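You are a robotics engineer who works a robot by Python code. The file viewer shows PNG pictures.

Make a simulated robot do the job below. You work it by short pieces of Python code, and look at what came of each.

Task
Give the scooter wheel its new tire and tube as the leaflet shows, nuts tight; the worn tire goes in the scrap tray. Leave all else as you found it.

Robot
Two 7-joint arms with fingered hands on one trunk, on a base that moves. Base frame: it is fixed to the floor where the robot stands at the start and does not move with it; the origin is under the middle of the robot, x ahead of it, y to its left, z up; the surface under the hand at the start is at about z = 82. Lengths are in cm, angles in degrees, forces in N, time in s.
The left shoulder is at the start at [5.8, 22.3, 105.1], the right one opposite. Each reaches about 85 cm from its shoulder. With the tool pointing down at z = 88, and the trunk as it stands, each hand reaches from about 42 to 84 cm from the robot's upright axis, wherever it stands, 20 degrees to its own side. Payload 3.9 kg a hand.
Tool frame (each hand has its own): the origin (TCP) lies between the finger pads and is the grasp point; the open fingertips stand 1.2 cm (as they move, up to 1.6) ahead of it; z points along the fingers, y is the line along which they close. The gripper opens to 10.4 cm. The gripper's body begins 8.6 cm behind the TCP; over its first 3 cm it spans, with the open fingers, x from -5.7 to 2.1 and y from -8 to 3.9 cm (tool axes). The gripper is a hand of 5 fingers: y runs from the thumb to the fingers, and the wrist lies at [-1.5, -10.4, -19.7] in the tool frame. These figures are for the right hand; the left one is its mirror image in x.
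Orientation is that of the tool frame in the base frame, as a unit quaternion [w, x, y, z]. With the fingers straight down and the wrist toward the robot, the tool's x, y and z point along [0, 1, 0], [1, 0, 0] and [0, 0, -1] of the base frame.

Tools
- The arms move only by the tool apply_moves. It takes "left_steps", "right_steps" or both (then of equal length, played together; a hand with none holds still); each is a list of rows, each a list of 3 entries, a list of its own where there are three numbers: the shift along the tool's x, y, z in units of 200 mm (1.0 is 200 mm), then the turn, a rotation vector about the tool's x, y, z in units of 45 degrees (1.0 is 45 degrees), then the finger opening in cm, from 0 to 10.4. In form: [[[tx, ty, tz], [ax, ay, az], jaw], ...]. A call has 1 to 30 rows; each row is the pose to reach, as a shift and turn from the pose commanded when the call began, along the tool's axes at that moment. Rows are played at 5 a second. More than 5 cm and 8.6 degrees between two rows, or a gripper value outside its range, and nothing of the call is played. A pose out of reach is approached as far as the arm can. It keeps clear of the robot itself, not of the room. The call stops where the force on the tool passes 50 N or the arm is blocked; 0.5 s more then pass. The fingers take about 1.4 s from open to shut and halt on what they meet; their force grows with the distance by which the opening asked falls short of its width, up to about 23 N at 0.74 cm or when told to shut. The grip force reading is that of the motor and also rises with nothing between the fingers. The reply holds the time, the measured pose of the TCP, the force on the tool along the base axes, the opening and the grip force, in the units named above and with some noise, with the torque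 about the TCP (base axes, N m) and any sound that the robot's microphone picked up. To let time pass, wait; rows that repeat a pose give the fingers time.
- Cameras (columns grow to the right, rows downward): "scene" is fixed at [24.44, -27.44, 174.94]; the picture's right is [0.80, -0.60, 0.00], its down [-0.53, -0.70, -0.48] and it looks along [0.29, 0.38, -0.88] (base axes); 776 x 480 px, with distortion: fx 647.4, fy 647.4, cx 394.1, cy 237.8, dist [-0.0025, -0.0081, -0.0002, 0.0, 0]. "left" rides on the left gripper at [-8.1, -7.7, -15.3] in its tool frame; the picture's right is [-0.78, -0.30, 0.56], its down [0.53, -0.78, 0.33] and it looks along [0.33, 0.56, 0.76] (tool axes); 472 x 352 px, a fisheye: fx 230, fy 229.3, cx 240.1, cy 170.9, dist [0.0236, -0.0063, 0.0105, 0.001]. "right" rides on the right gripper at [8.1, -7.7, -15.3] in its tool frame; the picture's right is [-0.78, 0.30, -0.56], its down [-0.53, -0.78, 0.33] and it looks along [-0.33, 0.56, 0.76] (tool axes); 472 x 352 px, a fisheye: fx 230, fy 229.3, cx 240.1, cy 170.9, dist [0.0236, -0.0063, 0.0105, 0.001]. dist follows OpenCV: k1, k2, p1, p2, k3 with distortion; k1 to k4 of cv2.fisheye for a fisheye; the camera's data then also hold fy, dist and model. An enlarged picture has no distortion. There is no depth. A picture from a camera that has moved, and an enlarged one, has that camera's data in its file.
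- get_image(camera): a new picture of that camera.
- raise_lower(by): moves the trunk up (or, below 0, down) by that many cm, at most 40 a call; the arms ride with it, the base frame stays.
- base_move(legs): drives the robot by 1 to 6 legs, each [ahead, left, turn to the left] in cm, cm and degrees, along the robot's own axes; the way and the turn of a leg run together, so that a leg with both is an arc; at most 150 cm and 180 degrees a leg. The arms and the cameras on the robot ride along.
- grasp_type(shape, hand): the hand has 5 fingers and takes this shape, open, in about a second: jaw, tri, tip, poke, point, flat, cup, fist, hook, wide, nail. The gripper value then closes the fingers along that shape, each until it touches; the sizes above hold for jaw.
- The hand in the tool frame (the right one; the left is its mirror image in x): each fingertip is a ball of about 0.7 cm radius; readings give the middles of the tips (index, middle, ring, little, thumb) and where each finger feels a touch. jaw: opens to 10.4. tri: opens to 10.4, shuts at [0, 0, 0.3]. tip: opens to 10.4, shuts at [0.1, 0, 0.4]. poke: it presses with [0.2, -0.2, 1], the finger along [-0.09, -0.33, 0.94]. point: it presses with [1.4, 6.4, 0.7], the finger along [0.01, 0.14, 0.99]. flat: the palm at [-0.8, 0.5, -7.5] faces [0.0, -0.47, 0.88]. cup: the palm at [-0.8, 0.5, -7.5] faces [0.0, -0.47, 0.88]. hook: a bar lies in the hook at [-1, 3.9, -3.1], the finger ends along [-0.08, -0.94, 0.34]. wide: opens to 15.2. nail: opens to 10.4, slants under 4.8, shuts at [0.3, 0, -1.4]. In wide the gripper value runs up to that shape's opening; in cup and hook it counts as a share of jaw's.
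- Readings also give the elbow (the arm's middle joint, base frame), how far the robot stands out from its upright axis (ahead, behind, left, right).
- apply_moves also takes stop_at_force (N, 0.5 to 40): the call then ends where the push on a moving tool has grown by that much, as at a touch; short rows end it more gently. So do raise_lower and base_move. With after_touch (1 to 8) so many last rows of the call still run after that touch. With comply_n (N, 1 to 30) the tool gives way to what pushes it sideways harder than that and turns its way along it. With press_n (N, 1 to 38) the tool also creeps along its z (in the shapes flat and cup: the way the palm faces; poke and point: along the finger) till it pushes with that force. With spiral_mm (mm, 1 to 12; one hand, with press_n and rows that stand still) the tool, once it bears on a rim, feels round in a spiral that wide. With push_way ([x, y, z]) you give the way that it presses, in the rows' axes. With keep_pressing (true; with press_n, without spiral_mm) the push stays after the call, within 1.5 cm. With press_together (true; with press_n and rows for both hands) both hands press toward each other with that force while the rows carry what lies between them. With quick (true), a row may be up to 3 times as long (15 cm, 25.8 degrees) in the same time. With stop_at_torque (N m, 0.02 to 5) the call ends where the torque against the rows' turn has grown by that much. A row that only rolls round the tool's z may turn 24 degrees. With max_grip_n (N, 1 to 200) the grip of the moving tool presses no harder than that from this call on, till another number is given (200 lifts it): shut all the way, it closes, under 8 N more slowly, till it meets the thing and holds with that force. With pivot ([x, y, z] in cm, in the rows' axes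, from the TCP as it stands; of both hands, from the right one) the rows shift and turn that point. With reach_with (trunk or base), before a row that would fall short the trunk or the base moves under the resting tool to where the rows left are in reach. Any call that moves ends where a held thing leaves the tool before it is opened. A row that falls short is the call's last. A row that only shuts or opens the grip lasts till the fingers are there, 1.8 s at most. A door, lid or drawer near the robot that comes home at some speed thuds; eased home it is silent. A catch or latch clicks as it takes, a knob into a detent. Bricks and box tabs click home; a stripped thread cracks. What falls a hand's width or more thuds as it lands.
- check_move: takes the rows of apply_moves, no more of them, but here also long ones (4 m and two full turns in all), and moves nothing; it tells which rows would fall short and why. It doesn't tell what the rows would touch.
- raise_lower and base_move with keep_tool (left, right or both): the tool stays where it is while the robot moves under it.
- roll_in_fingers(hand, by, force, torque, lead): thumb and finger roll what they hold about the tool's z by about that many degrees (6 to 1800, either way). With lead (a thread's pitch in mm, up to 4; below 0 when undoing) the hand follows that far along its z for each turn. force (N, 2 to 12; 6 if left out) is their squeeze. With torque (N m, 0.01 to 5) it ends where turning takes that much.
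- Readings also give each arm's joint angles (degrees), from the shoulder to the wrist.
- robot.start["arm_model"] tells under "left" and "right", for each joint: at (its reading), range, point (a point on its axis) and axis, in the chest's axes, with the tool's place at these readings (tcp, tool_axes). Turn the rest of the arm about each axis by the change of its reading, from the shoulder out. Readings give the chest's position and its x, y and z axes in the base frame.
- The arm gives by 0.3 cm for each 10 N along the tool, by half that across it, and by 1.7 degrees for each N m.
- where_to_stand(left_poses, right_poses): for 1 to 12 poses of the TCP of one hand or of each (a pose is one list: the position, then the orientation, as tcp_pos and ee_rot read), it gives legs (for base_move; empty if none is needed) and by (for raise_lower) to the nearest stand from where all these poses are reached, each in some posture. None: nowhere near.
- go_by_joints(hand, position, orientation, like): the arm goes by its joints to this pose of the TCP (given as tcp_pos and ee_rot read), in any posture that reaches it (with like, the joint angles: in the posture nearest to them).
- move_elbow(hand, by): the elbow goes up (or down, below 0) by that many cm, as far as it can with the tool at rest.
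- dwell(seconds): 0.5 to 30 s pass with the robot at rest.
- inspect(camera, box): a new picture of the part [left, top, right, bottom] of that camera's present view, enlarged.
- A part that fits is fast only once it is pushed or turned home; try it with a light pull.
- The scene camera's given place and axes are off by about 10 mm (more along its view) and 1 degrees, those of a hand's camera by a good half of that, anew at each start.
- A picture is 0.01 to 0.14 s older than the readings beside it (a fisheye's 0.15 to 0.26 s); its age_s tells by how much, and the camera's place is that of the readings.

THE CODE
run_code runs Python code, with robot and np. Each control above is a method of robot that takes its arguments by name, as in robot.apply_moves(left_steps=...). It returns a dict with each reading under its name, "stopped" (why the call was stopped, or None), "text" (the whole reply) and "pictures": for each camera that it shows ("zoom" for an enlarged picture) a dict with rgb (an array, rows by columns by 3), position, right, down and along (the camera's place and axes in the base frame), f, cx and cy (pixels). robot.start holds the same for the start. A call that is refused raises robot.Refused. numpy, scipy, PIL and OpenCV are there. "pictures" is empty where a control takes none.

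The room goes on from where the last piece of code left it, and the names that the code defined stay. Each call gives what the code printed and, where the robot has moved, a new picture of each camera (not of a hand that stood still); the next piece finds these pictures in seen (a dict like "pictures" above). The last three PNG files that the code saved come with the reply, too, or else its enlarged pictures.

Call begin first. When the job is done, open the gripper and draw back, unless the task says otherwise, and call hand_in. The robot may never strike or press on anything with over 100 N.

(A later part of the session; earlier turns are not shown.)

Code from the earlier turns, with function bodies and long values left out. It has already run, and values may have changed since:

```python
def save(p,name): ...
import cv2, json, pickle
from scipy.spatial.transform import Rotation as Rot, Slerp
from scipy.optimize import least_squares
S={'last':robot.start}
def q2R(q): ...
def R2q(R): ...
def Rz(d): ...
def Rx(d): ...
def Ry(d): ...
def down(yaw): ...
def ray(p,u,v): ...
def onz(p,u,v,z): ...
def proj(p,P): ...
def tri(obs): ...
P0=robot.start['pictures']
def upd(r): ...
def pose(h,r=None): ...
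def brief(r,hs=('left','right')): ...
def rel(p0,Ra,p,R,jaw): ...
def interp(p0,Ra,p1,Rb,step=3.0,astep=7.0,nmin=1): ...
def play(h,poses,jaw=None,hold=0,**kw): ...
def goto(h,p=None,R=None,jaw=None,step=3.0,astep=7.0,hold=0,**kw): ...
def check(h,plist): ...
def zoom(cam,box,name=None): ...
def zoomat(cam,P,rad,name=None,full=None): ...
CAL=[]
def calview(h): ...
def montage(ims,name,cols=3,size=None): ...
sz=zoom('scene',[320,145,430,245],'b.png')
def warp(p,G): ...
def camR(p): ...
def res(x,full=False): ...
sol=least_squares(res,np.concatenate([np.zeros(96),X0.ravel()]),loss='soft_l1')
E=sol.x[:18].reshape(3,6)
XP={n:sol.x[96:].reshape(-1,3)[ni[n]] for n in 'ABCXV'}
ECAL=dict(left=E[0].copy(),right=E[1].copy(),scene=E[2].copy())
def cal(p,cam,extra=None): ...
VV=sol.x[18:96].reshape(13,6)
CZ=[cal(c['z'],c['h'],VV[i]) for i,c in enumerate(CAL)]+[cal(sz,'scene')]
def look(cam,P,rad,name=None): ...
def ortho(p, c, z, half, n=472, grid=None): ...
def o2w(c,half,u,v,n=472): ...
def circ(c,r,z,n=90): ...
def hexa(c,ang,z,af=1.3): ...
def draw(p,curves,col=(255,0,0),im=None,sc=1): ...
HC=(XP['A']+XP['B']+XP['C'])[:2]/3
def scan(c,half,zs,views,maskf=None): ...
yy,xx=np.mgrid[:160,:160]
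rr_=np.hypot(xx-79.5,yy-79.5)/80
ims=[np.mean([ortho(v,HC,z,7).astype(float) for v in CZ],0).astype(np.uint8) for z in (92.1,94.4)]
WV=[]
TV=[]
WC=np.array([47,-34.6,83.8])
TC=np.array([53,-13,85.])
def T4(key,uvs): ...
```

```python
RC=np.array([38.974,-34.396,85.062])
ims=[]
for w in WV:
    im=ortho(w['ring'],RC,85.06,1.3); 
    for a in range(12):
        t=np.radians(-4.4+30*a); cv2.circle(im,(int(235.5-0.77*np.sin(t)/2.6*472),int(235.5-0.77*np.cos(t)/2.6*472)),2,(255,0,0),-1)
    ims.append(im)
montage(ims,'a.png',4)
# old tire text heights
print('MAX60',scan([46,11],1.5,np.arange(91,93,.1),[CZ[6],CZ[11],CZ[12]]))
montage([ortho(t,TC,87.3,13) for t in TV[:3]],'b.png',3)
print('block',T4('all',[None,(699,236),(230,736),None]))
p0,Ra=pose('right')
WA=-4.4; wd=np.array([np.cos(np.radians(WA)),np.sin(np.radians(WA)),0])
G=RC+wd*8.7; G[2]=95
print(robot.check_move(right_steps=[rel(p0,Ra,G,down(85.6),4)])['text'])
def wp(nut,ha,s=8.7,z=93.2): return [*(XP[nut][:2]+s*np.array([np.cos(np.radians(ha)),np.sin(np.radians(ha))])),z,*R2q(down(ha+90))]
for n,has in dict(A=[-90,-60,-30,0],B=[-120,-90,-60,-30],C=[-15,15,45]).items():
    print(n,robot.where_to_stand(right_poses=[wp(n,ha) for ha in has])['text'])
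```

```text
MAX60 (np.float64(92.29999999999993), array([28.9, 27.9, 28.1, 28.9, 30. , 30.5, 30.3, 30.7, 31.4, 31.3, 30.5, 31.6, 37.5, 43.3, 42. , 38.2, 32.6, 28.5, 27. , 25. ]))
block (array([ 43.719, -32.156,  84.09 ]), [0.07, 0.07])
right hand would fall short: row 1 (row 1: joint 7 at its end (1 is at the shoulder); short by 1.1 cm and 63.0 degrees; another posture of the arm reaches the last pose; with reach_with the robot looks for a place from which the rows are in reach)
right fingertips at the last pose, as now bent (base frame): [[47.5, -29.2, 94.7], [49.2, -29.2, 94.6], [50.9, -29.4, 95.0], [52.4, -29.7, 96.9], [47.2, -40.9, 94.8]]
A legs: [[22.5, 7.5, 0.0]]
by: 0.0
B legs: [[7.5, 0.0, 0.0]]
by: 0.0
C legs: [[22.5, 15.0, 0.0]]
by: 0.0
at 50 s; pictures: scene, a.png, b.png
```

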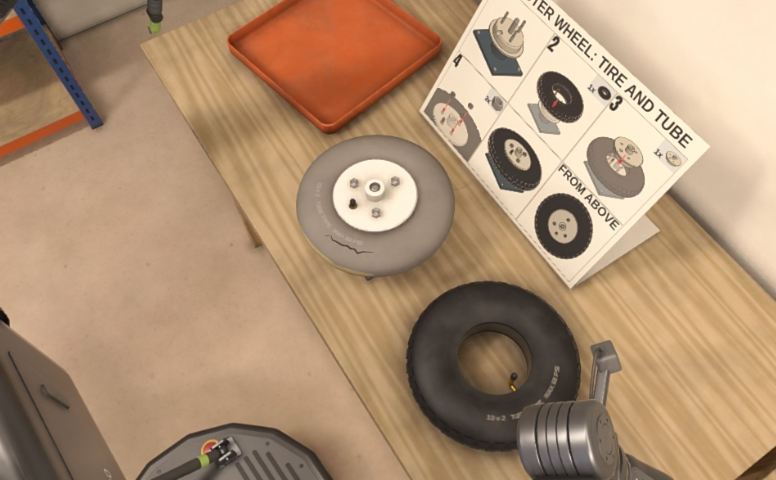

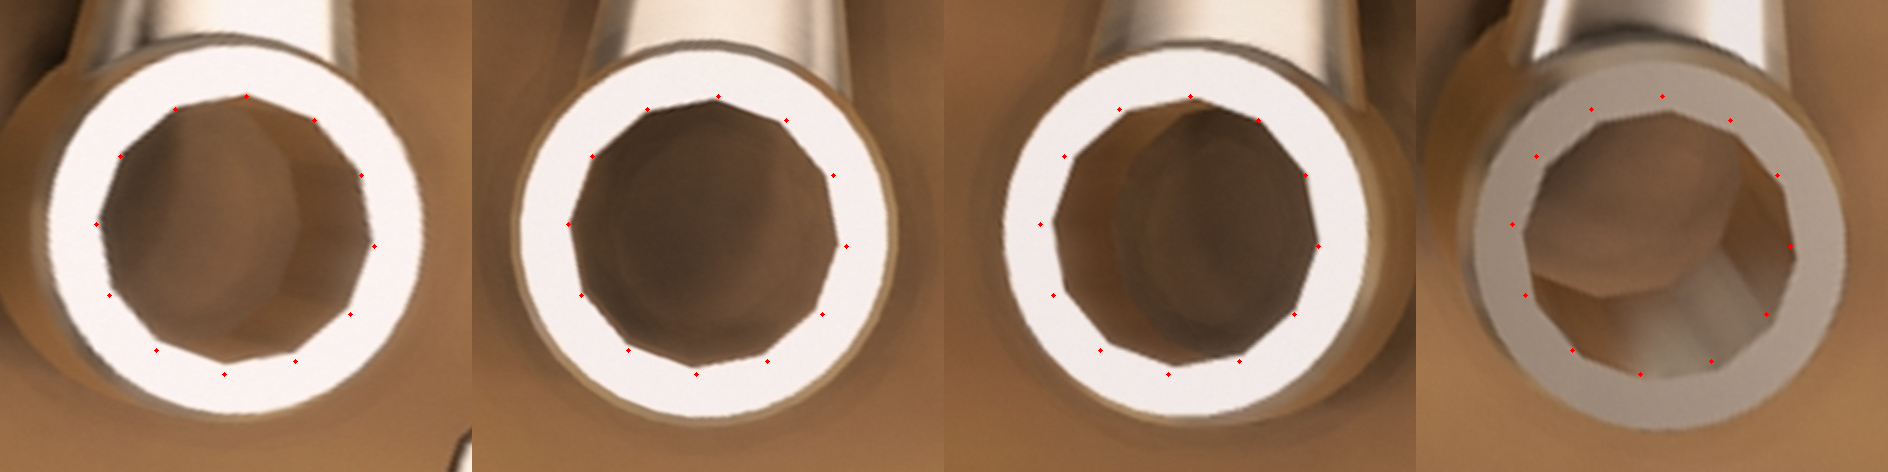

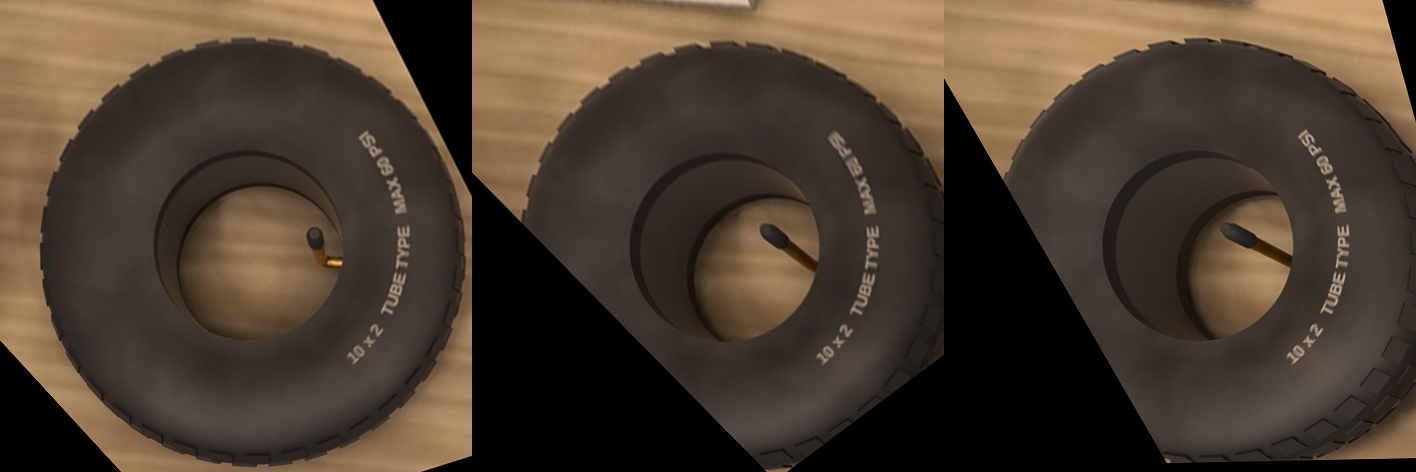

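```python
AM=robot.start['arm_model']
def fk(h,q,pts=False):
    m=AM[h]; R=np.eye(3); t=np.zeros(3); P=[]
    for i in range(7):
        a=np.array(m['axis'][i]); a=a/np.linalg.norm(a); p=np.array(m['point'][i])
        P.append(R@p+t)
        Ri=Rot.from_rotvec(a*np.radians(q[i]-m['at'][i])).as_matrix()
        t=R@(p-Ri@p)+t; R=R@Ri
    o=(R@np.array(m['tcp'])+t,R@np.array(m['tool_axes']).T)
    return (o+(P,)) if pts else o
def chest(r=None):
    r=r or S['last']; return np.array(r['chest position']),np.array(r['chest axes']).T
cp,cR=chest()
for h in ('left','right'):
    p,R=fk(h,S['last'][h+'_joint angles']); print(cp+cR@p,pose(h)[0],np.degrees(Rot.from_matrix((cR@R).T@pose(h)[1]).magnitude()))
def ik(h,p,R,q0,ch=None,w=0.002):
    cp,cR=ch or chest(); rg=np.array(AM[h]['range']); pl=cR.T@(np.array(p)-cp); Rl=cR.T@R
    q0=np.clip(q0,rg[:,0]+3.1,rg[:,1]-3.1)
    def f(q):
        a,b=fk(h,q); return np.concatenate([a-pl,Rot.from_matrix(b.T@Rl).as_rotvec()*30,w*(q-q0)])
    s=least_squares(f,q0,bounds=(rg[:,0]+3,rg[:,1]-3),max_nfev=60)
    return s.x,np.linalg.norm(s.fun[:6])
def mkchest(x,y,hd,lvl):
    pit=9.7-7.6*lvl/12; return np.array([x,y,0])+Rz(hd)@np.array([2.08-3.83*lvl/12,0,105.7+lvl*1.035]),Rz(hd)@Ry(pit)
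qflip=np.array([70,45,-40,100,55,-90,30.])
print('grasp',ik('right',[47.6,-35.1,84.8],down(85.6),qflip))
for ch in [(10,20,0,8),(10,28,0,8),(15,20,0,8)]:
    print(ch)
    for n,has in dict(A=[-100,-60,-20],B=[-150,-120,-90,-60],C=[-20,20,60,180,210]).items():
        for ha in has:
            w_=wp(n,ha); q,e=ik('right',w_[:3],q2R(w_[3:]),qflip,mkchest(*ch)); print('  ',n,ha,np.round(q),round(e,2))
```

```text
[ 44.849  44.912 112.063] [ 44.98  44.98 111.93] 0.16773880366207608
[ 49.779 -36.119  96.044] [ 49.94 -36.1   95.89] 0.2365545302642153
grasp (array([ 42.055,  47.002, -25.736,  71.886,  89.182, -92.664, -78.607]), np.float64(0.0016414442849731563))
(10, 20, 0, 8)
   A -100 [  60.   32.  -51.  124.   33. -112.   69.] 0.0
   A -60 [ 62.  37. -48. 108.  54. -83.  24.] 0.0
   A -20 [ 66.  24. -44.  82.  74. -83. -27.] 0.0
   B -150 [ 107.   21. -103.  129.   85. -112.  166.] 0.0
   B -120 [  93.   38.  -91.  137.   58. -112.  123.] 0.0
   B -90 [  55.   42.  -47.  134.   40. -106.   63.] 0.0
   B -60 [ 57.  46. -45. 121.  56. -84.  29.] 0.0
   C -20 [ 64.  25. -47.  95.  72. -82. -16.] 0.0
   C 20 [ 70.   7. -45.  70.  82. -98. -58.] 0.0
   C 60 [  77.   -6.  -53.   52.   90. -112.  -91.] 0.0
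   C 180 [ 142.  -19. -132.  102.  138.  -76.  169.] 0.0
   C 210 [ 107.    9. -102.  119.   88. -112.  168.] 0.0
(10, 28, 0, 8)
   A -100 [  55.   46.  -44.  127.   39. -103.   63.] 0.0
   A -60 [ 58.  47. -42. 108.  61. -79.  15.] 0.0
   A -20 [ 64.  32. -39.  82.  79. -86. -35.] 0.0
   B -150 [ 108.   38. -105.  138.   78. -112.  157.] 0.0
   B -120 [  76.   56.  -72.  141.   50. -112.  103.] 0.42
   B -90 [ 50.  60. -40. 135.  48. -92.  57.] 0.0
   B -60 [ 52.  59. -39. 120.  66. -76.  19.] 0.0
   C -20 [ 61.  34. -41.  97.  78. -84. -23.] 0.0
   C 20 [  67.   17.  -41.   75.   86. -102.  -61.] 0.0
   C 60 [  77.    8.  -58.   64.   99. -112.  -90.] 0.0
   C 180 [ 145.  -10. -138.  115.  131.  -69.  169.] 0.0
   C 210 [ 107.   25. -104.  130.   83. -112.  163.] 0.0
(15, 20, 0, 8)
   A -100 [  68.   38.  -63.  134.   41. -112.   84.] 0.0
   A -60 [ 59.  41. -48. 120.  53. -85.  31.] 0.0
   A -20 [ 63.  29. -45.  96.  75. -83. -19.] 0.0
   B -150 [ 107.   21. -101.  135.   90. -112.  169.] 2.34
   B -120 [ 100.   34.  -96.  141.   66. -112.  134.] 2.13
   B -90 [  60.   46.  -54.  141.   45. -107.   72.] 1.29
   B -60 [ 54.  50. -44. 132.  56. -85.  35.] 0.0
   C -20 [ 62.  29. -49. 107.  72. -82.  -8.] 0.0
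   C 20 [ 66.  12. -46.  85.  84. -96. -48.] 0.0
   C 60 [  71.   -2.  -52.   70.   91. -112.  -79.] 0.0
   C 180 [ 149.  -20. -130.  110.  144.  -71.  169.] 1.52
   C 210 [ 144.  -10. -124.  127.  113.  -70.  169.] 0.01
at 50 s; pictures: none, as the robot has not moved
```

```python
r=goto('right',[44,-35,112],down(0),jaw=3.5); brief(r,['right'])
q,e=ik('right',[44,-35,110],down(60),[50,47,-30,90,80,-95,-50.]); print(q,e)
r=upd(robot.go_by_joints(hand='right',position=[44,-35,110],orientation=R2q(down(60)),like=list(map(float,q)))); brief(r,['right']); print(r['text'])
```

```text
right pos [ 44.11 -34.94 112.1 ] z [-0.003  0.008 -1.   ] yaw 0.2 F [0.1, 0.0, -0.4] T [0.01, 0.02, -0.02] w 3.55 gf 0.0 J [101.7, 76.1, -72.8, 114.8, -99.6, 83.8, -141.6]
t 52.5 stopped None []
[  59.483   57.822  -17.318   94.158   95.495 -103.106  -30.188] 0.0003053896361806599
right pos [ 44.06 -34.98 110.06] z [ 0.  0. -1.] yaw 60.0 F [-0.4, -0.3, 0.0] T [-0.02, 0.04, -0.05] w 3.55 gf 0.1 J [68.6, 66.5, -34.4, 94.3, 104.2, -93.4, -31.8]
t 58.0 stopped None []
time: 58.0
left_tcp_pos: [44.97, 44.95, 111.95]
left_ee_rot: [0.001, 0.707, 0.707, 0.0]
left_wrist_force: [-0.2, 0.8, 0.6]
left_wrist_torque: [0.03, 0.03, -0.03]
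left_gripper_width: 10.39
left_gripper_force: 0.1
left_shape: jaw
left_fingertips: [[-0.66, 5.78, 0.31], [1.08, 5.88, 0.37], [2.82, 5.97, 0.03], [4.29, 5.69, -1.84], [0.06, -5.95, 0.14]]
left_joint angles: [58.1, 73.4, -20.1, 102.0, 74.5, -92.7, 17.3]
left_elbow: [11.37, 53.47, 113.51]
right_tcp_pos: [44.06, -34.98, 110.06]
right_ee_rot: [0.0, 0.259, 0.966, 0.0]
right_wrist_force: [-0.4, -0.3, 0.0]
right_wrist_torque: [-0.02, 0.04, -0.05]
right_gripper_width: 3.55
right_gripper_force: 0.1
right_shape: jaw
right_fingertips: [[0.66, 2.3, 0.34], [-1.12, 2.39, 0.35], [-2.62, 2.51, 0.13], [-4.35, 2.69, -1.18], [0.02, -2.41, 0.4]]
right_joint angles: [68.6, 66.5, -34.4, 94.3, 104.2, -93.4, -31.8]
right_elbow: [15.81, -52.11, 113.0]
trunk travel left (down, up): [-29.1, 10.1]
robot x, y, heading: [-0.16, -0.12, -0.1]
stands out: [52.6, 37.4, 60.5, 59.0]
chest position: [-1.83, 0.06, 117.31]
chest axes: [[0.9992, 0.0, -0.0399], [0.0, 1.0, -0.0002], [0.0399, 0.0002, 0.9992]]
at 58 s; pictures: scene, right
```

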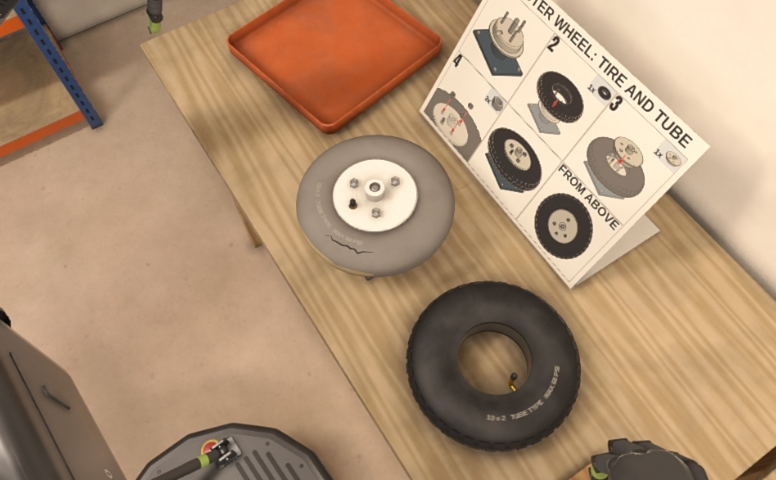

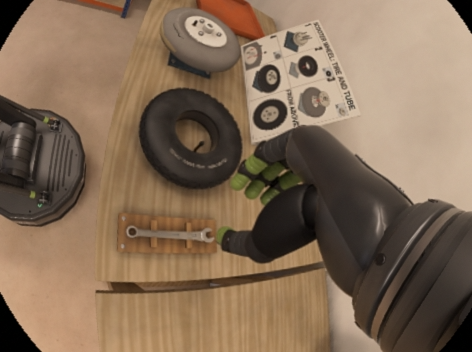

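```python
G=RC+wd*8.7; G[2]=88.5
r=goto('right',[G[0],G[1],98],down(85.6)); r=goto('right',G,down(85.6),step=2,hold=2); brief(r,['right'])
a=look('right',[46,-35,84.5],10); b=look('right',RC,2.5); c=look('right',[47.6,-35,85.5],4)
WV.append(dict(all=a,ring=b))
montage([draw(a,[np.array([RC,RC+wd*15.3])]),draw(b,[circ(RC,1.03,85.06)]),c],'a.png')
```

```text
right pos [ 47.61 -35.11  88.54] z [ 0.  0. -1.] yaw 85.6 F [0.2, 0.2, -0.4] T [-0.01, 0.05, 0.01] w 3.55 gf 0.1 J [51.0, 54.3, -39.3, 74.7, 99.9, -88.6, -75.4]
t 61.2 stopped None []
at 61 s; pictures: scene, right, a.png
```

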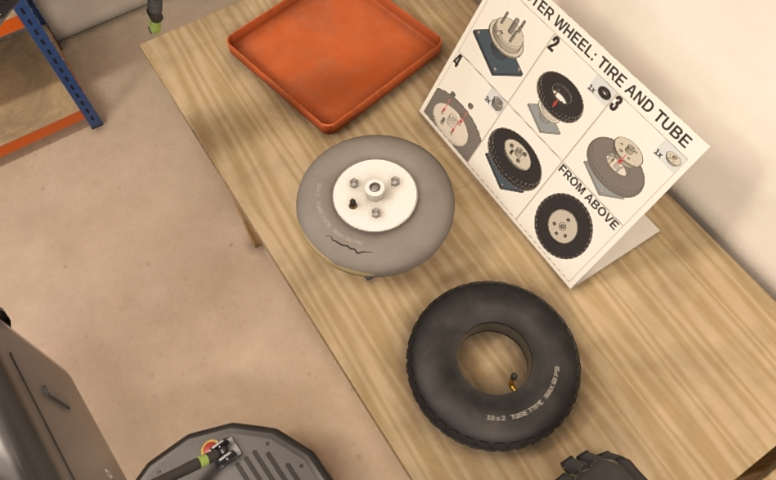

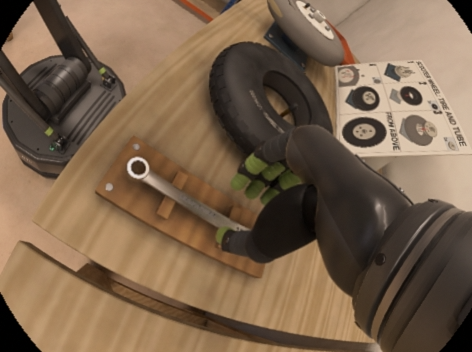

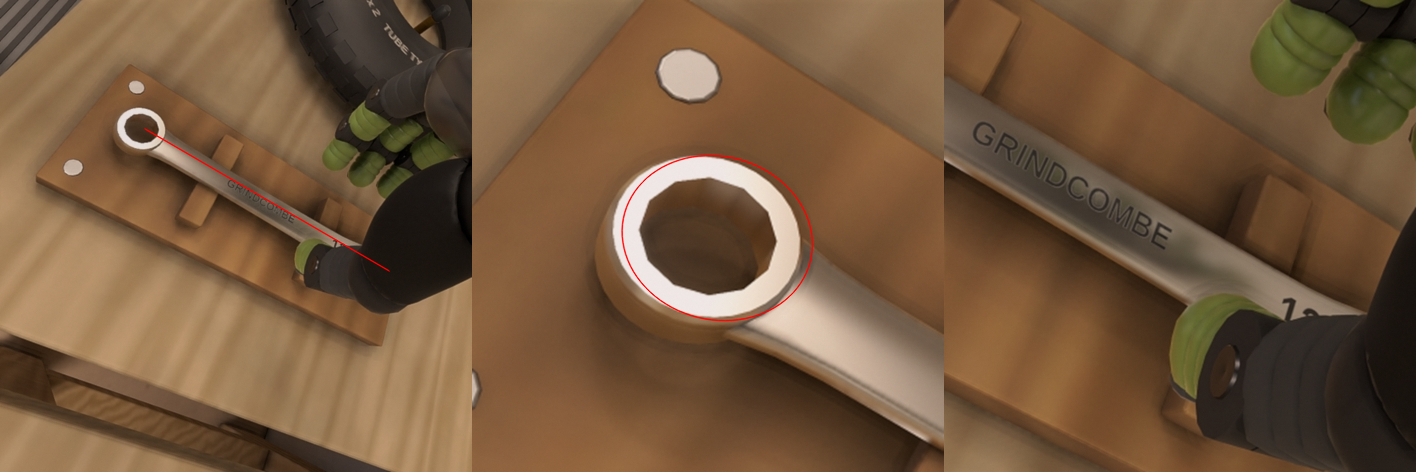

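```python
print('text',scan([45.5,-34.9],1.0,np.arange(84.2,85.1,.05),[WV[1]['all'],WV[2]['all'],c],abs(xx-79.5)<30))
print('blocktop',tri([(WV[1]['all'],699-472,236),(WV[2]['all'],230,736-472),(a,224,134)]))
print('ringtop',tri([(w['ring'],uv[0]%472,uv[1]) for w,uv in zip(WV,[(274,287),(722,265),(1184,273),(1742,254),(708,235)])]))
G=RC+wd*8.6; G[2]=84.9
r=goto('right',G,down(85.6),jaw=3.0,step=0.5,hold=2,stop_at_force=3); brief(r,['right']); print(r['right_fingertips'])
c=look('right',[47.6,-35,84.5],4,'a.png')
```

```text
text (np.float64(84.64999999999998), array([22.6, 21.9, 21.4, 21.5, 22.3, 24.2, 27.3, 30.7, 33.8, 35.4, 35.4, 33.5, 30.9, 28.5, 26.7, 25.5, 24.9, 24.6]))
blocktop (array([ 43.361, -32.093,  83.823]), [0.32, 0.47, 0.79])
ringtop (array([ 38.945, -34.406,  85.017]), [0.04, 0.04, 0.04, 0.03, 0.09])
right pos [ 47.76 -35.03  85.14] z [ 0.002 -0.    -1.   ] yaw 85.6 F [0.0, 0.4, 1.1] T [0.05, -0.03, 0.01] w 2.93 gf 0.0 J [47.9, 52.9, -39.6, 72.4, 98.7, -85.7, -78.7]
t 63.4 stopped None ['right_touch: [-, -, [-3.0, 2.12, 0.85], -, -]']
[[0.64, 2.25, 0.39], [-1.12, 2.28, 0.46], [-2.74, 2.17, -0.07], [-4.31, 2.5, -1.24], [0.06, -2.31, 0.33]]
at 63 s; pictures: scene, right, a.png
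```

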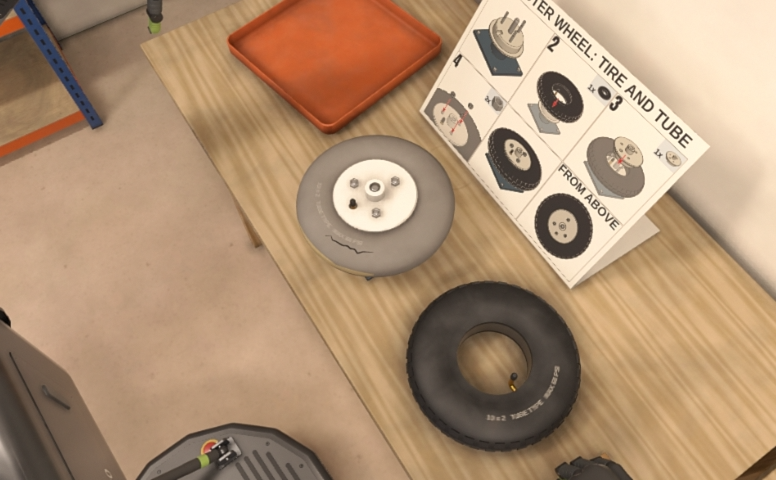

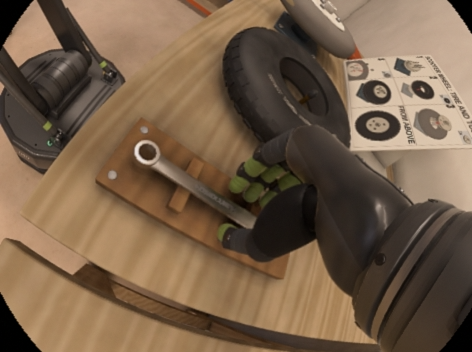

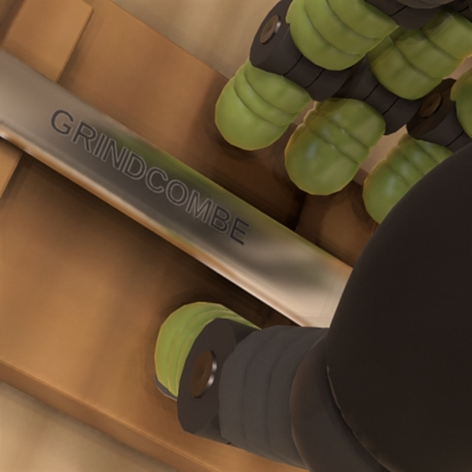

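```python
G=RC+wd*8.5; G[2]=84.8
r=goto('right',G,down(85.6),jaw=2.6,hold=2); brief(r,['right']); print(r['right_fingertips'])
r=goto('right',G,down(85.6),jaw=0,hold=3); brief(r,['right']); print(r['right_fingertips'])
c=look('right',[47.6,-35,84.5],4); b=look('right',RC,2.5)
montage([c,draw(b,[circ(RC,1.03,85.06)])],'a.png',2)
```

```text
right pos [ 47.45 -34.9   85.02] z [ 0.002  0.004 -1.   ] yaw 85.6 F [0.9, 1.0, 5.2] T [0.1, -0.15, 0.02] w 2.56 gf 0.1 J [47.4, 53.2, -39.4, 73.0, 99.0, -85.4, -78.7]
t 64.5 stopped None ['right_touch: [-, -, [-3.13, 1.91, 0.72], -, -]']
[[0.56, 1.93, 0.37], [-1.09, 1.97, 0.37], [-2.8, 2.01, -0.01], [-4.33, 2.3, -1.19], [0.0, -2.19, 0.29]]
right pos [ 47.4  -34.96  85.05] z [ 0.006  0.006 -1.   ] yaw 85.9 F [1.1, 1.5, 10.9] T [0.12, -0.11, 0.01] w 1.02 gf 23.5 J [47.3, 53.3, -39.3, 72.9, 99.2, -85.4, -79.1]
t 65.8 stopped None ['right_touch: [[0.57, 0.9, 0.57], [-1.11, 0.78, 0.54], [-2.61, 0.86, 0.78], -, [0.03, -0.52, 0.3]]']
[[0.56, 1.21, 0.35], [-1.15, 1.19, 0.28], [-2.87, 0.95, 0.05], [-4.19, 0.9, -1.23], [0.12, -1.01, 0.19]]
at 66 s; pictures: scene, right, a.png
```

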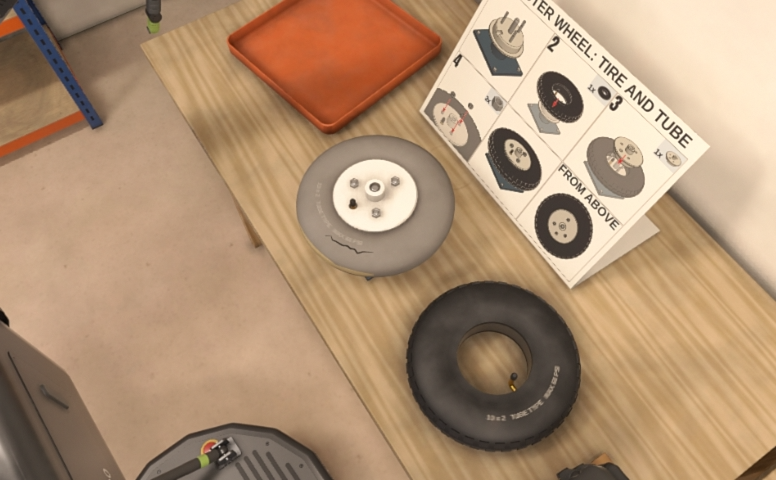

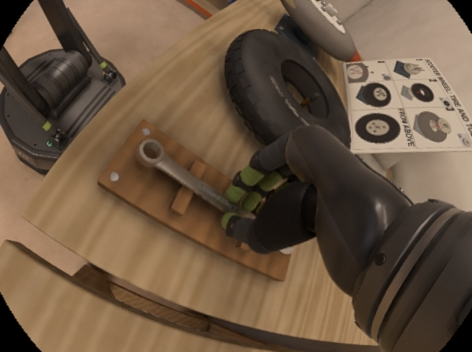

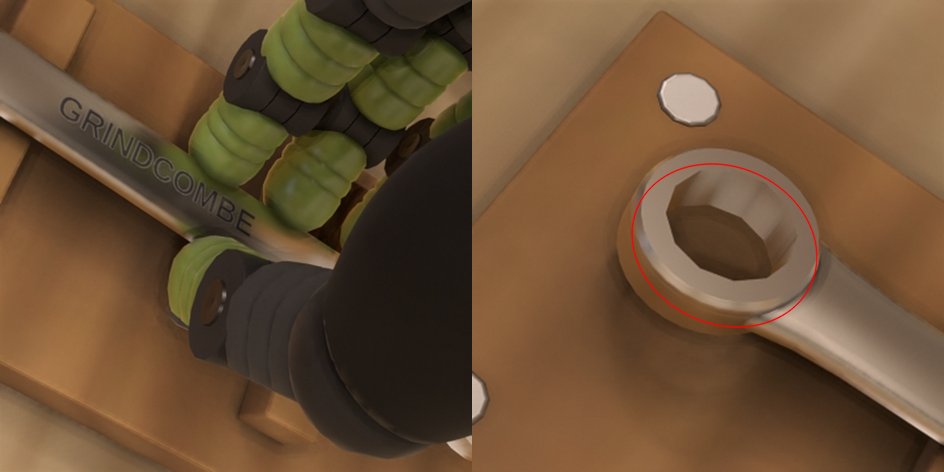

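```python
r=goto('right',jaw=2.6,hold=2)
G[2]=89
r=goto('right',G,down(85.6),step=1.5); brief(r,['right'])
b=look('right',RC,2.5)
r=upd(robot.grasp_type(shape='tri',hand='right')); print(r['right_fingertips'],r['right_gripper_width'])
for j in (4,2.6,1.3):
    r=goto('right',jaw=j,hold=2); print(j,r['right_fingertips'],r['right_gripper_width'])
a=look('right',[46,-35,84.5],10)
montage([draw(a,[np.array([RC,RC+wd*15.3])-[0,0,.4]]),draw(b,[circ(RC,1.03,85.06)])],'a.png',2)
```

```text
right pos [ 47.54 -35.19  88.5 ] z [-0.012 -0.005 -1.   ] yaw 85.2 F [-0.7, 0.6, 0.4] T [-0.02, -0.02, -0.01] w 2.61 gf 0.0 J [50.6, 54.2, -38.6, 74.9, 99.4, -89.3, -74.6]
t 68.9 stopped None []
[[0.86, 5.84, 0.27], [-0.93, 5.8, 0.41], [-2.45, -0.69, -5.21], [-3.59, -0.88, -5.68], [0.03, -5.78, 0.24]] 10.05
4 [[0.87, 2.68, 0.36], [-0.82, 2.7, 0.36], [-2.55, -0.66, -5.49], [-3.61, -0.78, -6.21], [-0.02, -2.79, 0.25]] 3.98
2.6 [[0.76, 2.07, 0.43], [-0.77, 2.0, 0.42], [-2.57, -0.7, -5.43], [-3.61, -0.78, -6.21], [-0.05, -2.07, 0.32]] 2.67
1.3 [[0.82, 1.36, 0.42], [-0.79, 1.37, 0.46], [-2.57, -0.7, -5.43], [-3.59, -0.81, -6.06], [-0.02, -1.52, 0.22]] 1.61
at 75 s; pictures: scene, right, a.png
```

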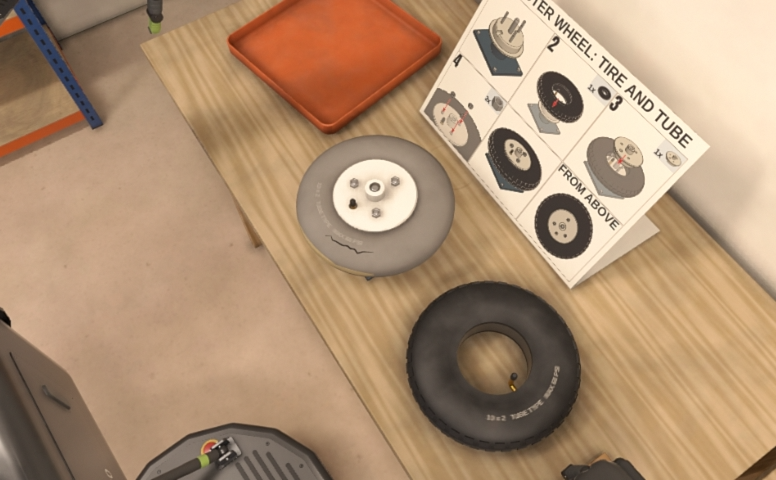

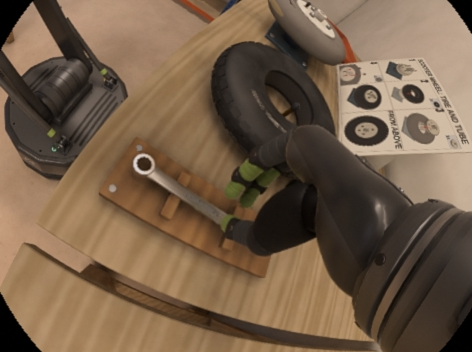

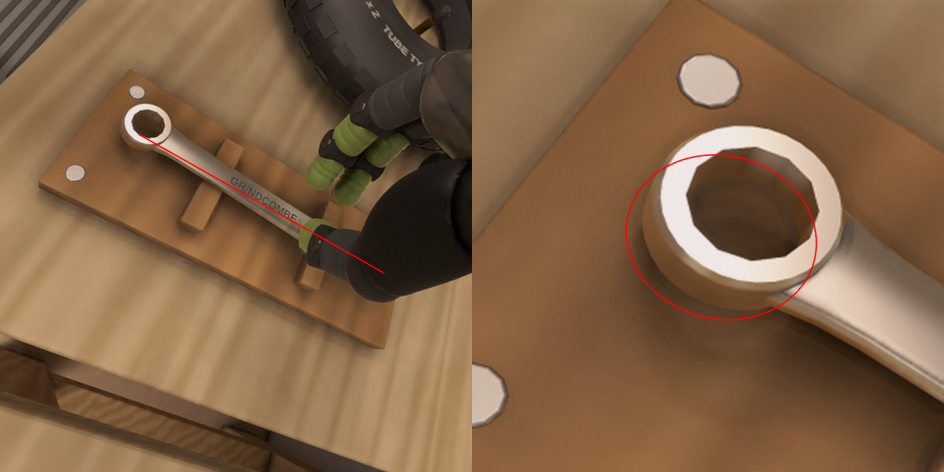

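```python
r=goto('right',[47.5,-36,92],down(85.6),jaw=5,hold=2); upd(robot.dwell(seconds=0.5))
a=look('right',[46,-35,84.5],10); b=look('right',RC,2.5)
im=ortho(a,[46,-34.5],84.67,10,800); im2=ortho(b,RC,85.04,1.6,800)
montage([im,im2],'a.png',2)
```

```text
at 76 s; pictures: scene, right, a.png
```

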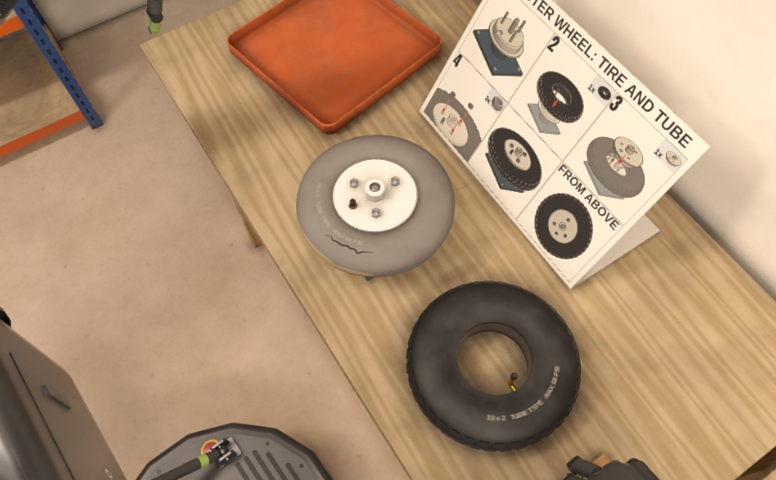

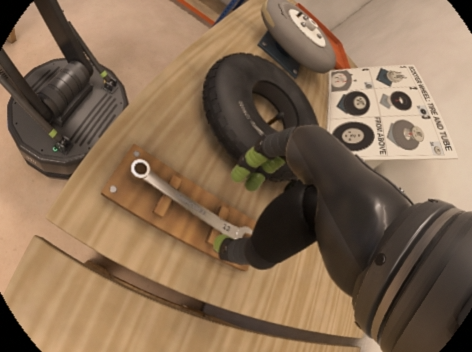

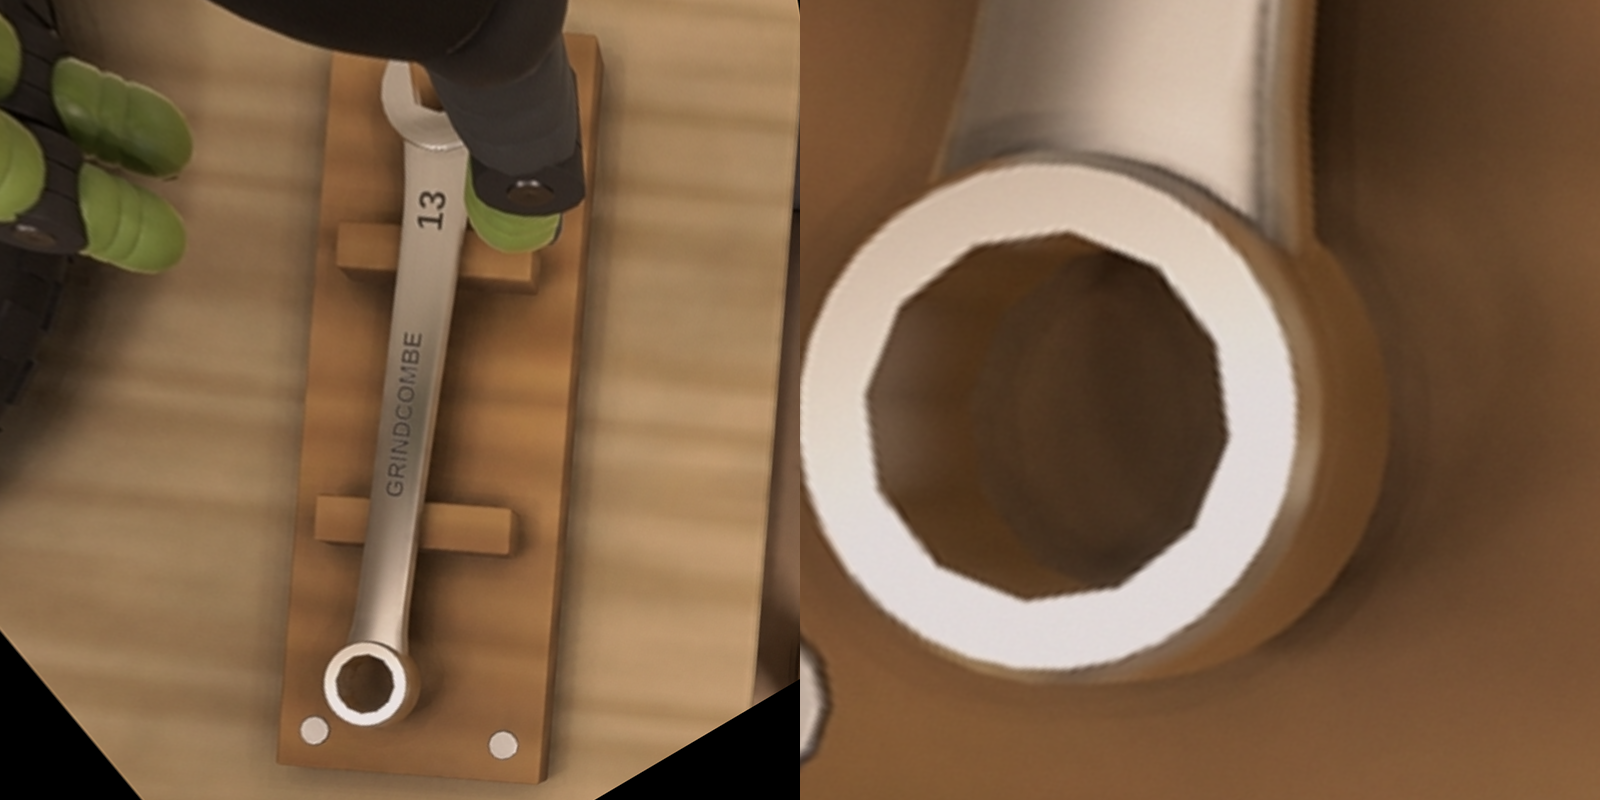

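```python
def settle(h,p,R,n=2,tol=0.06,**kw):
    for i in range(n):
        r=goto(h,p,R,hold=2,**kw)
        if np.linalg.norm(pose(h)[0]-p)<tol or r['stopped']: break
    return r
G=np.array([47.55,-34.93,84.75])
r=goto('right',G+[0,0,2.5],down(83.2),jaw=2.8,hold=2)
r=goto('right',G,down(83.2),step=0.5,hold=3,stop_at_force=3); brief(r,['right']); print(r['right_fingertips'])
r=settle('right',G,down(83.2),1); brief(r,['right'])
b0=look('right',RC,2.5)
r=goto('right',G,down(83.2),jaw=0,hold=5,max_grip_n=6); brief(r,['right']); print(r['right_fingertips'])
b1=look('right',RC,2.5)
r=goto('right',G,down(83.2),jaw=0,hold=3,max_grip_n=200); brief(r,['right']); print(r['right_fingertips'])
b2=look('right',RC,2.5);c=look('right',[47.6,-35,84.5],4)
montage([b0,b1,b2,c],'a.png',4)
```

```text
right pos [ 47.56 -34.98  84.81] z [ 0.     0.004 -1.   ] yaw 83.1 F [0.2, 0.5, 0.2] T [0.0, 0.01, 0.03] w 2.62 gf 0.1 J [45.9, 53.1, -37.6, 73.8, 97.9, -84.4, -76.3]
t 79.4 stopped None []
[[0.91, 2.14, 0.42], [-0.93, 2.18, 0.37], [-2.61, -0.7, -5.58], [-3.66, -0.79, -6.14], [0.01, -2.12, 0.32]]
right pos [ 47.54 -34.93  84.69] z [-0.006 -0.004 -1.   ] yaw 83.1 F [-0.6, 0.2, 0.1] T [0.02, 0.0, -0.02] w 2.62 gf 0.2 J [46.0, 53.1, -37.9, 73.9, 97.6, -84.5, -75.9]
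t 80.1 stopped None []
right pos [ 47.67 -34.93  84.83] z [ 0.006 -0.002 -1.   ] yaw 83.1 F [1.0, -0.2, 0.6] T [0.04, 0.02, -0.01] w 1.03 gf 6.0 J [45.7, 53.3, -37.6, 74.4, 97.7, -84.0, -76.1]
t 81.8 stopped None ['right_touch: [[0.91, 0.67, 0.35], [-0.85, 0.69, 0.37], -, -, [0.02, -0.61, 0.27]]']
[[0.95, 1.31, 0.37], [-0.76, 1.16, 0.46], [-2.41, -0.68, -6.1], [-3.63, -0.79, -6.7], [-0.05, -1.22, 0.31]]
right pos [ 47.47 -34.92  84.73] z [-0.002  0.002 -1.   ] yaw 83.6 F [-0.3, 0.0, 2.2] T [0.04, 0.01, -0.01] w 0.87 gf 23.1 J [45.9, 53.1, -37.7, 73.9, 98.0, -84.7, -76.6]
t 82.8 stopped None ['right_touch: [[0.83, 0.81, 0.27], [-0.93, 0.69, 0.4], -, -, [0.03, -0.61, 0.26]]']
[[0.8, 1.18, 0.39], [-1.02, 1.16, 0.43], [-2.46, -0.47, -6.53], [-3.68, -0.53, -6.98], [-0.02, -1.08, 0.27]]
at 83 s; pictures: scene, right, a.png
```

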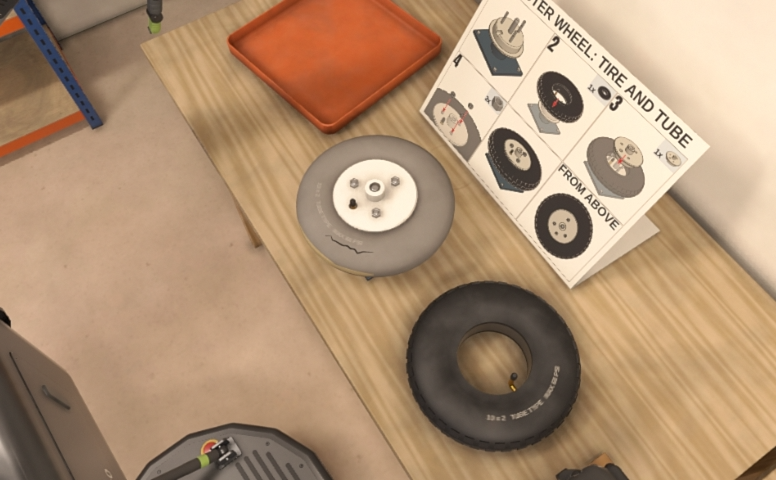

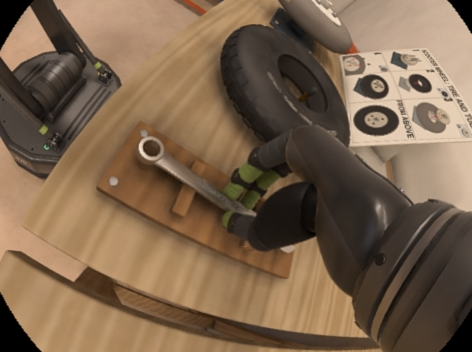

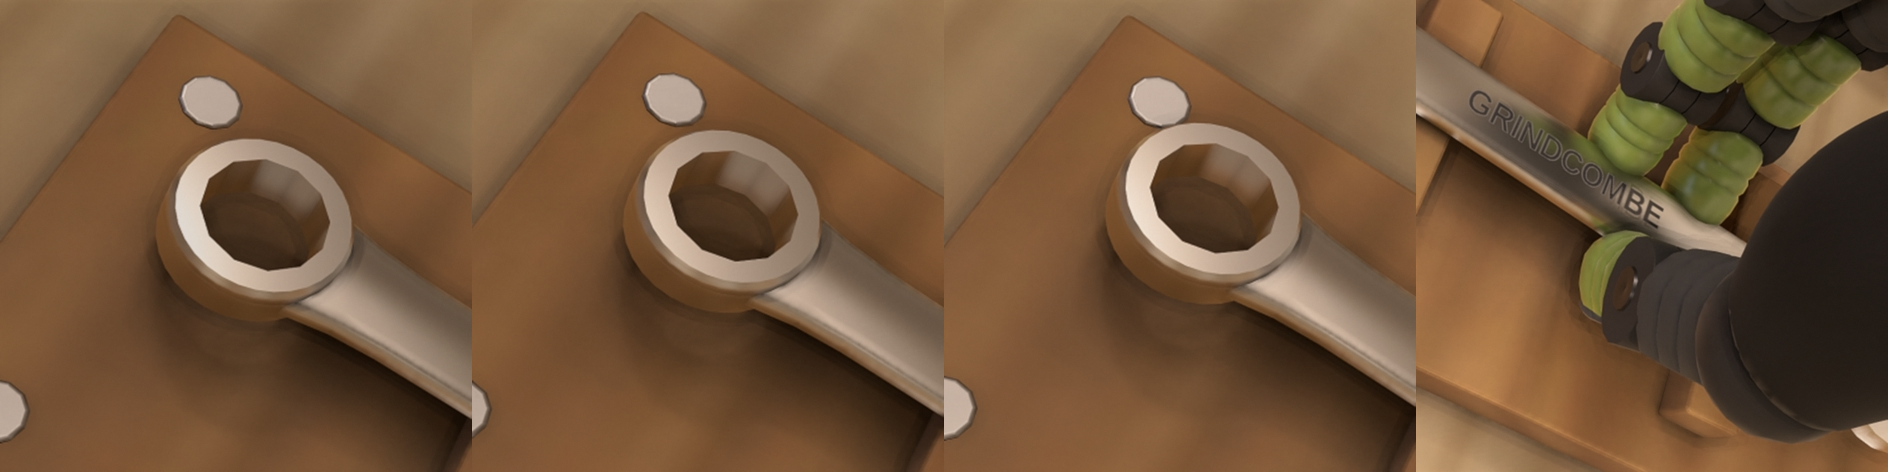

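```python
GRASP_W=pose('right')
def tool_pic(p,h,ps=None):
    P,R=ps or pose(h); q=dict(p); q['position']=R.T@(np.array(p['position'])-P)
    for k in ('right','down','along'): q[k]=R.T@np.array(p[k])
    return q
# exact camera-in-tool (average from readings)
def cam_in_tool(h):
    Ps=[];Rs=[]
    for c in CAL:
        if c['h']==h:
            t=tool_pic(cal(c['full'],h),h,c['pose']); Ps.append(t['position']); Rs.append(camR(t))
    return np.mean(Ps,0),Rot.from_matrix(np.array(Rs)).mean().as_matrix(),np.std(Ps,0)
CT={h:cam_in_tool(h) for h in('left','right')}; print(CT)
def intool(p,h):
    q=dict(p); q['position']=CT[h][0]; q['right'],q['down'],q['along']=CT[h][1].T; return q
def toolpose(p,h):
    R=camR(p)@CT[h][1].T; return np.array(p['position'])-R@CT[h][0],R
FULLT={h:intool(cal(P0[h],h),h) for h in ('left','right')}
def looktool(h,P,rad,name=None):
    return cal(zoomat(h,P,rad,name,full=FULLT[h]),h)
w0=looktool('right',[8.6,0,0],2)
r=goto('right',G+[0,0,3],down(83.2),step=0.7,hold=2); brief(r,['right'])
w1=looktool('right',[8.6,0,0],2)
r=goto('right',[47,-33,105],down(83.2),step=2,hold=2); brief(r,['right'])
w2=looktool('right',[8.6,0,0],2)
montage([w0,w1,w2],'a.png')
```

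```text
{'left': (array([ -7.994,  -7.698, -15.258]), array([[-0.773,  0.534,  0.343],
       [-0.298, -0.782,  0.547],
       [ 0.56 ,  0.32 ,  0.764]]), array([0.109, 0.072, 0.056])), 'right': (array([  8.136,  -8.306, -16.028]), array([[-0.773, -0.536, -0.341],
       [ 0.293, -0.777,  0.557],
       [-0.563,  0.331,  0.757]]), array([0.084, 0.07 , 0.042]))}
right pos [ 47.41 -35.05  87.2 ] z [-0.006  0.002 -1.   ] yaw 83.0 F [0.3, 0.0, 0.0] T [0.02, 0.0, 0.04] w 0.0 gf 0.1 J [48.4, 54.7, -38.5, 75.7, 99.4, -85.9, -73.9]
t 84.4 stopped stopped in row 6 (right hand): the held thing left the tool; the commanded pose is now the measured one []
right pos [ 47.01 -32.9  105.06] z [ 0.004 -0.004 -1.   ] yaw 83.1 F [0.1, -0.3, 0.6] T [0.0, 0.03, -0.01] w 0.0 gf 22.8 J [67.4, 54.7, -35.8, 81.9, 103.3, -101.7, -55.9]
t 86.8 stopped None []
at 87 s; pictures: scene, right, a.png
```

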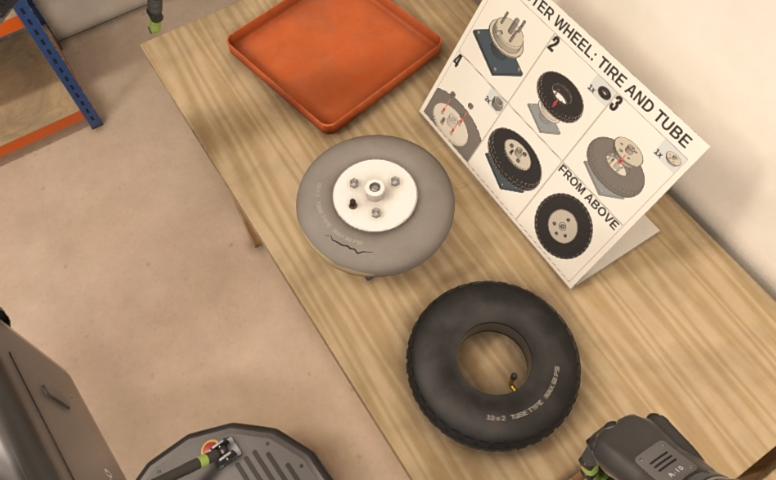

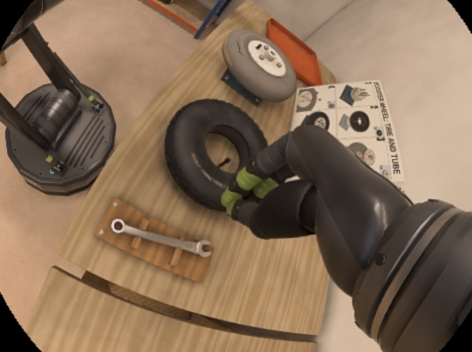

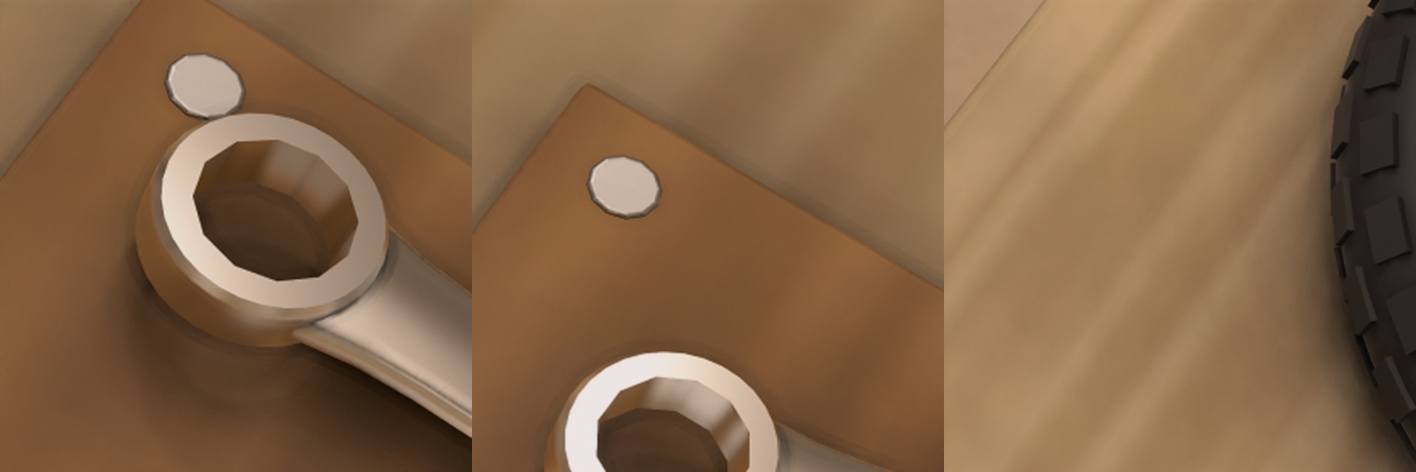

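```python
r=goto('right',[47.5,-37.5,93],down(85.6),jaw=7,hold=2); upd(robot.dwell(seconds=0.5))
a=look('right',[46,-35,84.5],11); 
im=ortho(a,[46,-34.5],84.67,10,800)
c=looktool('right',[0,0,-1],7)
montage([im,c],'a.png',2)
```

```text
at 89 s; pictures: scene, right, a.png
```

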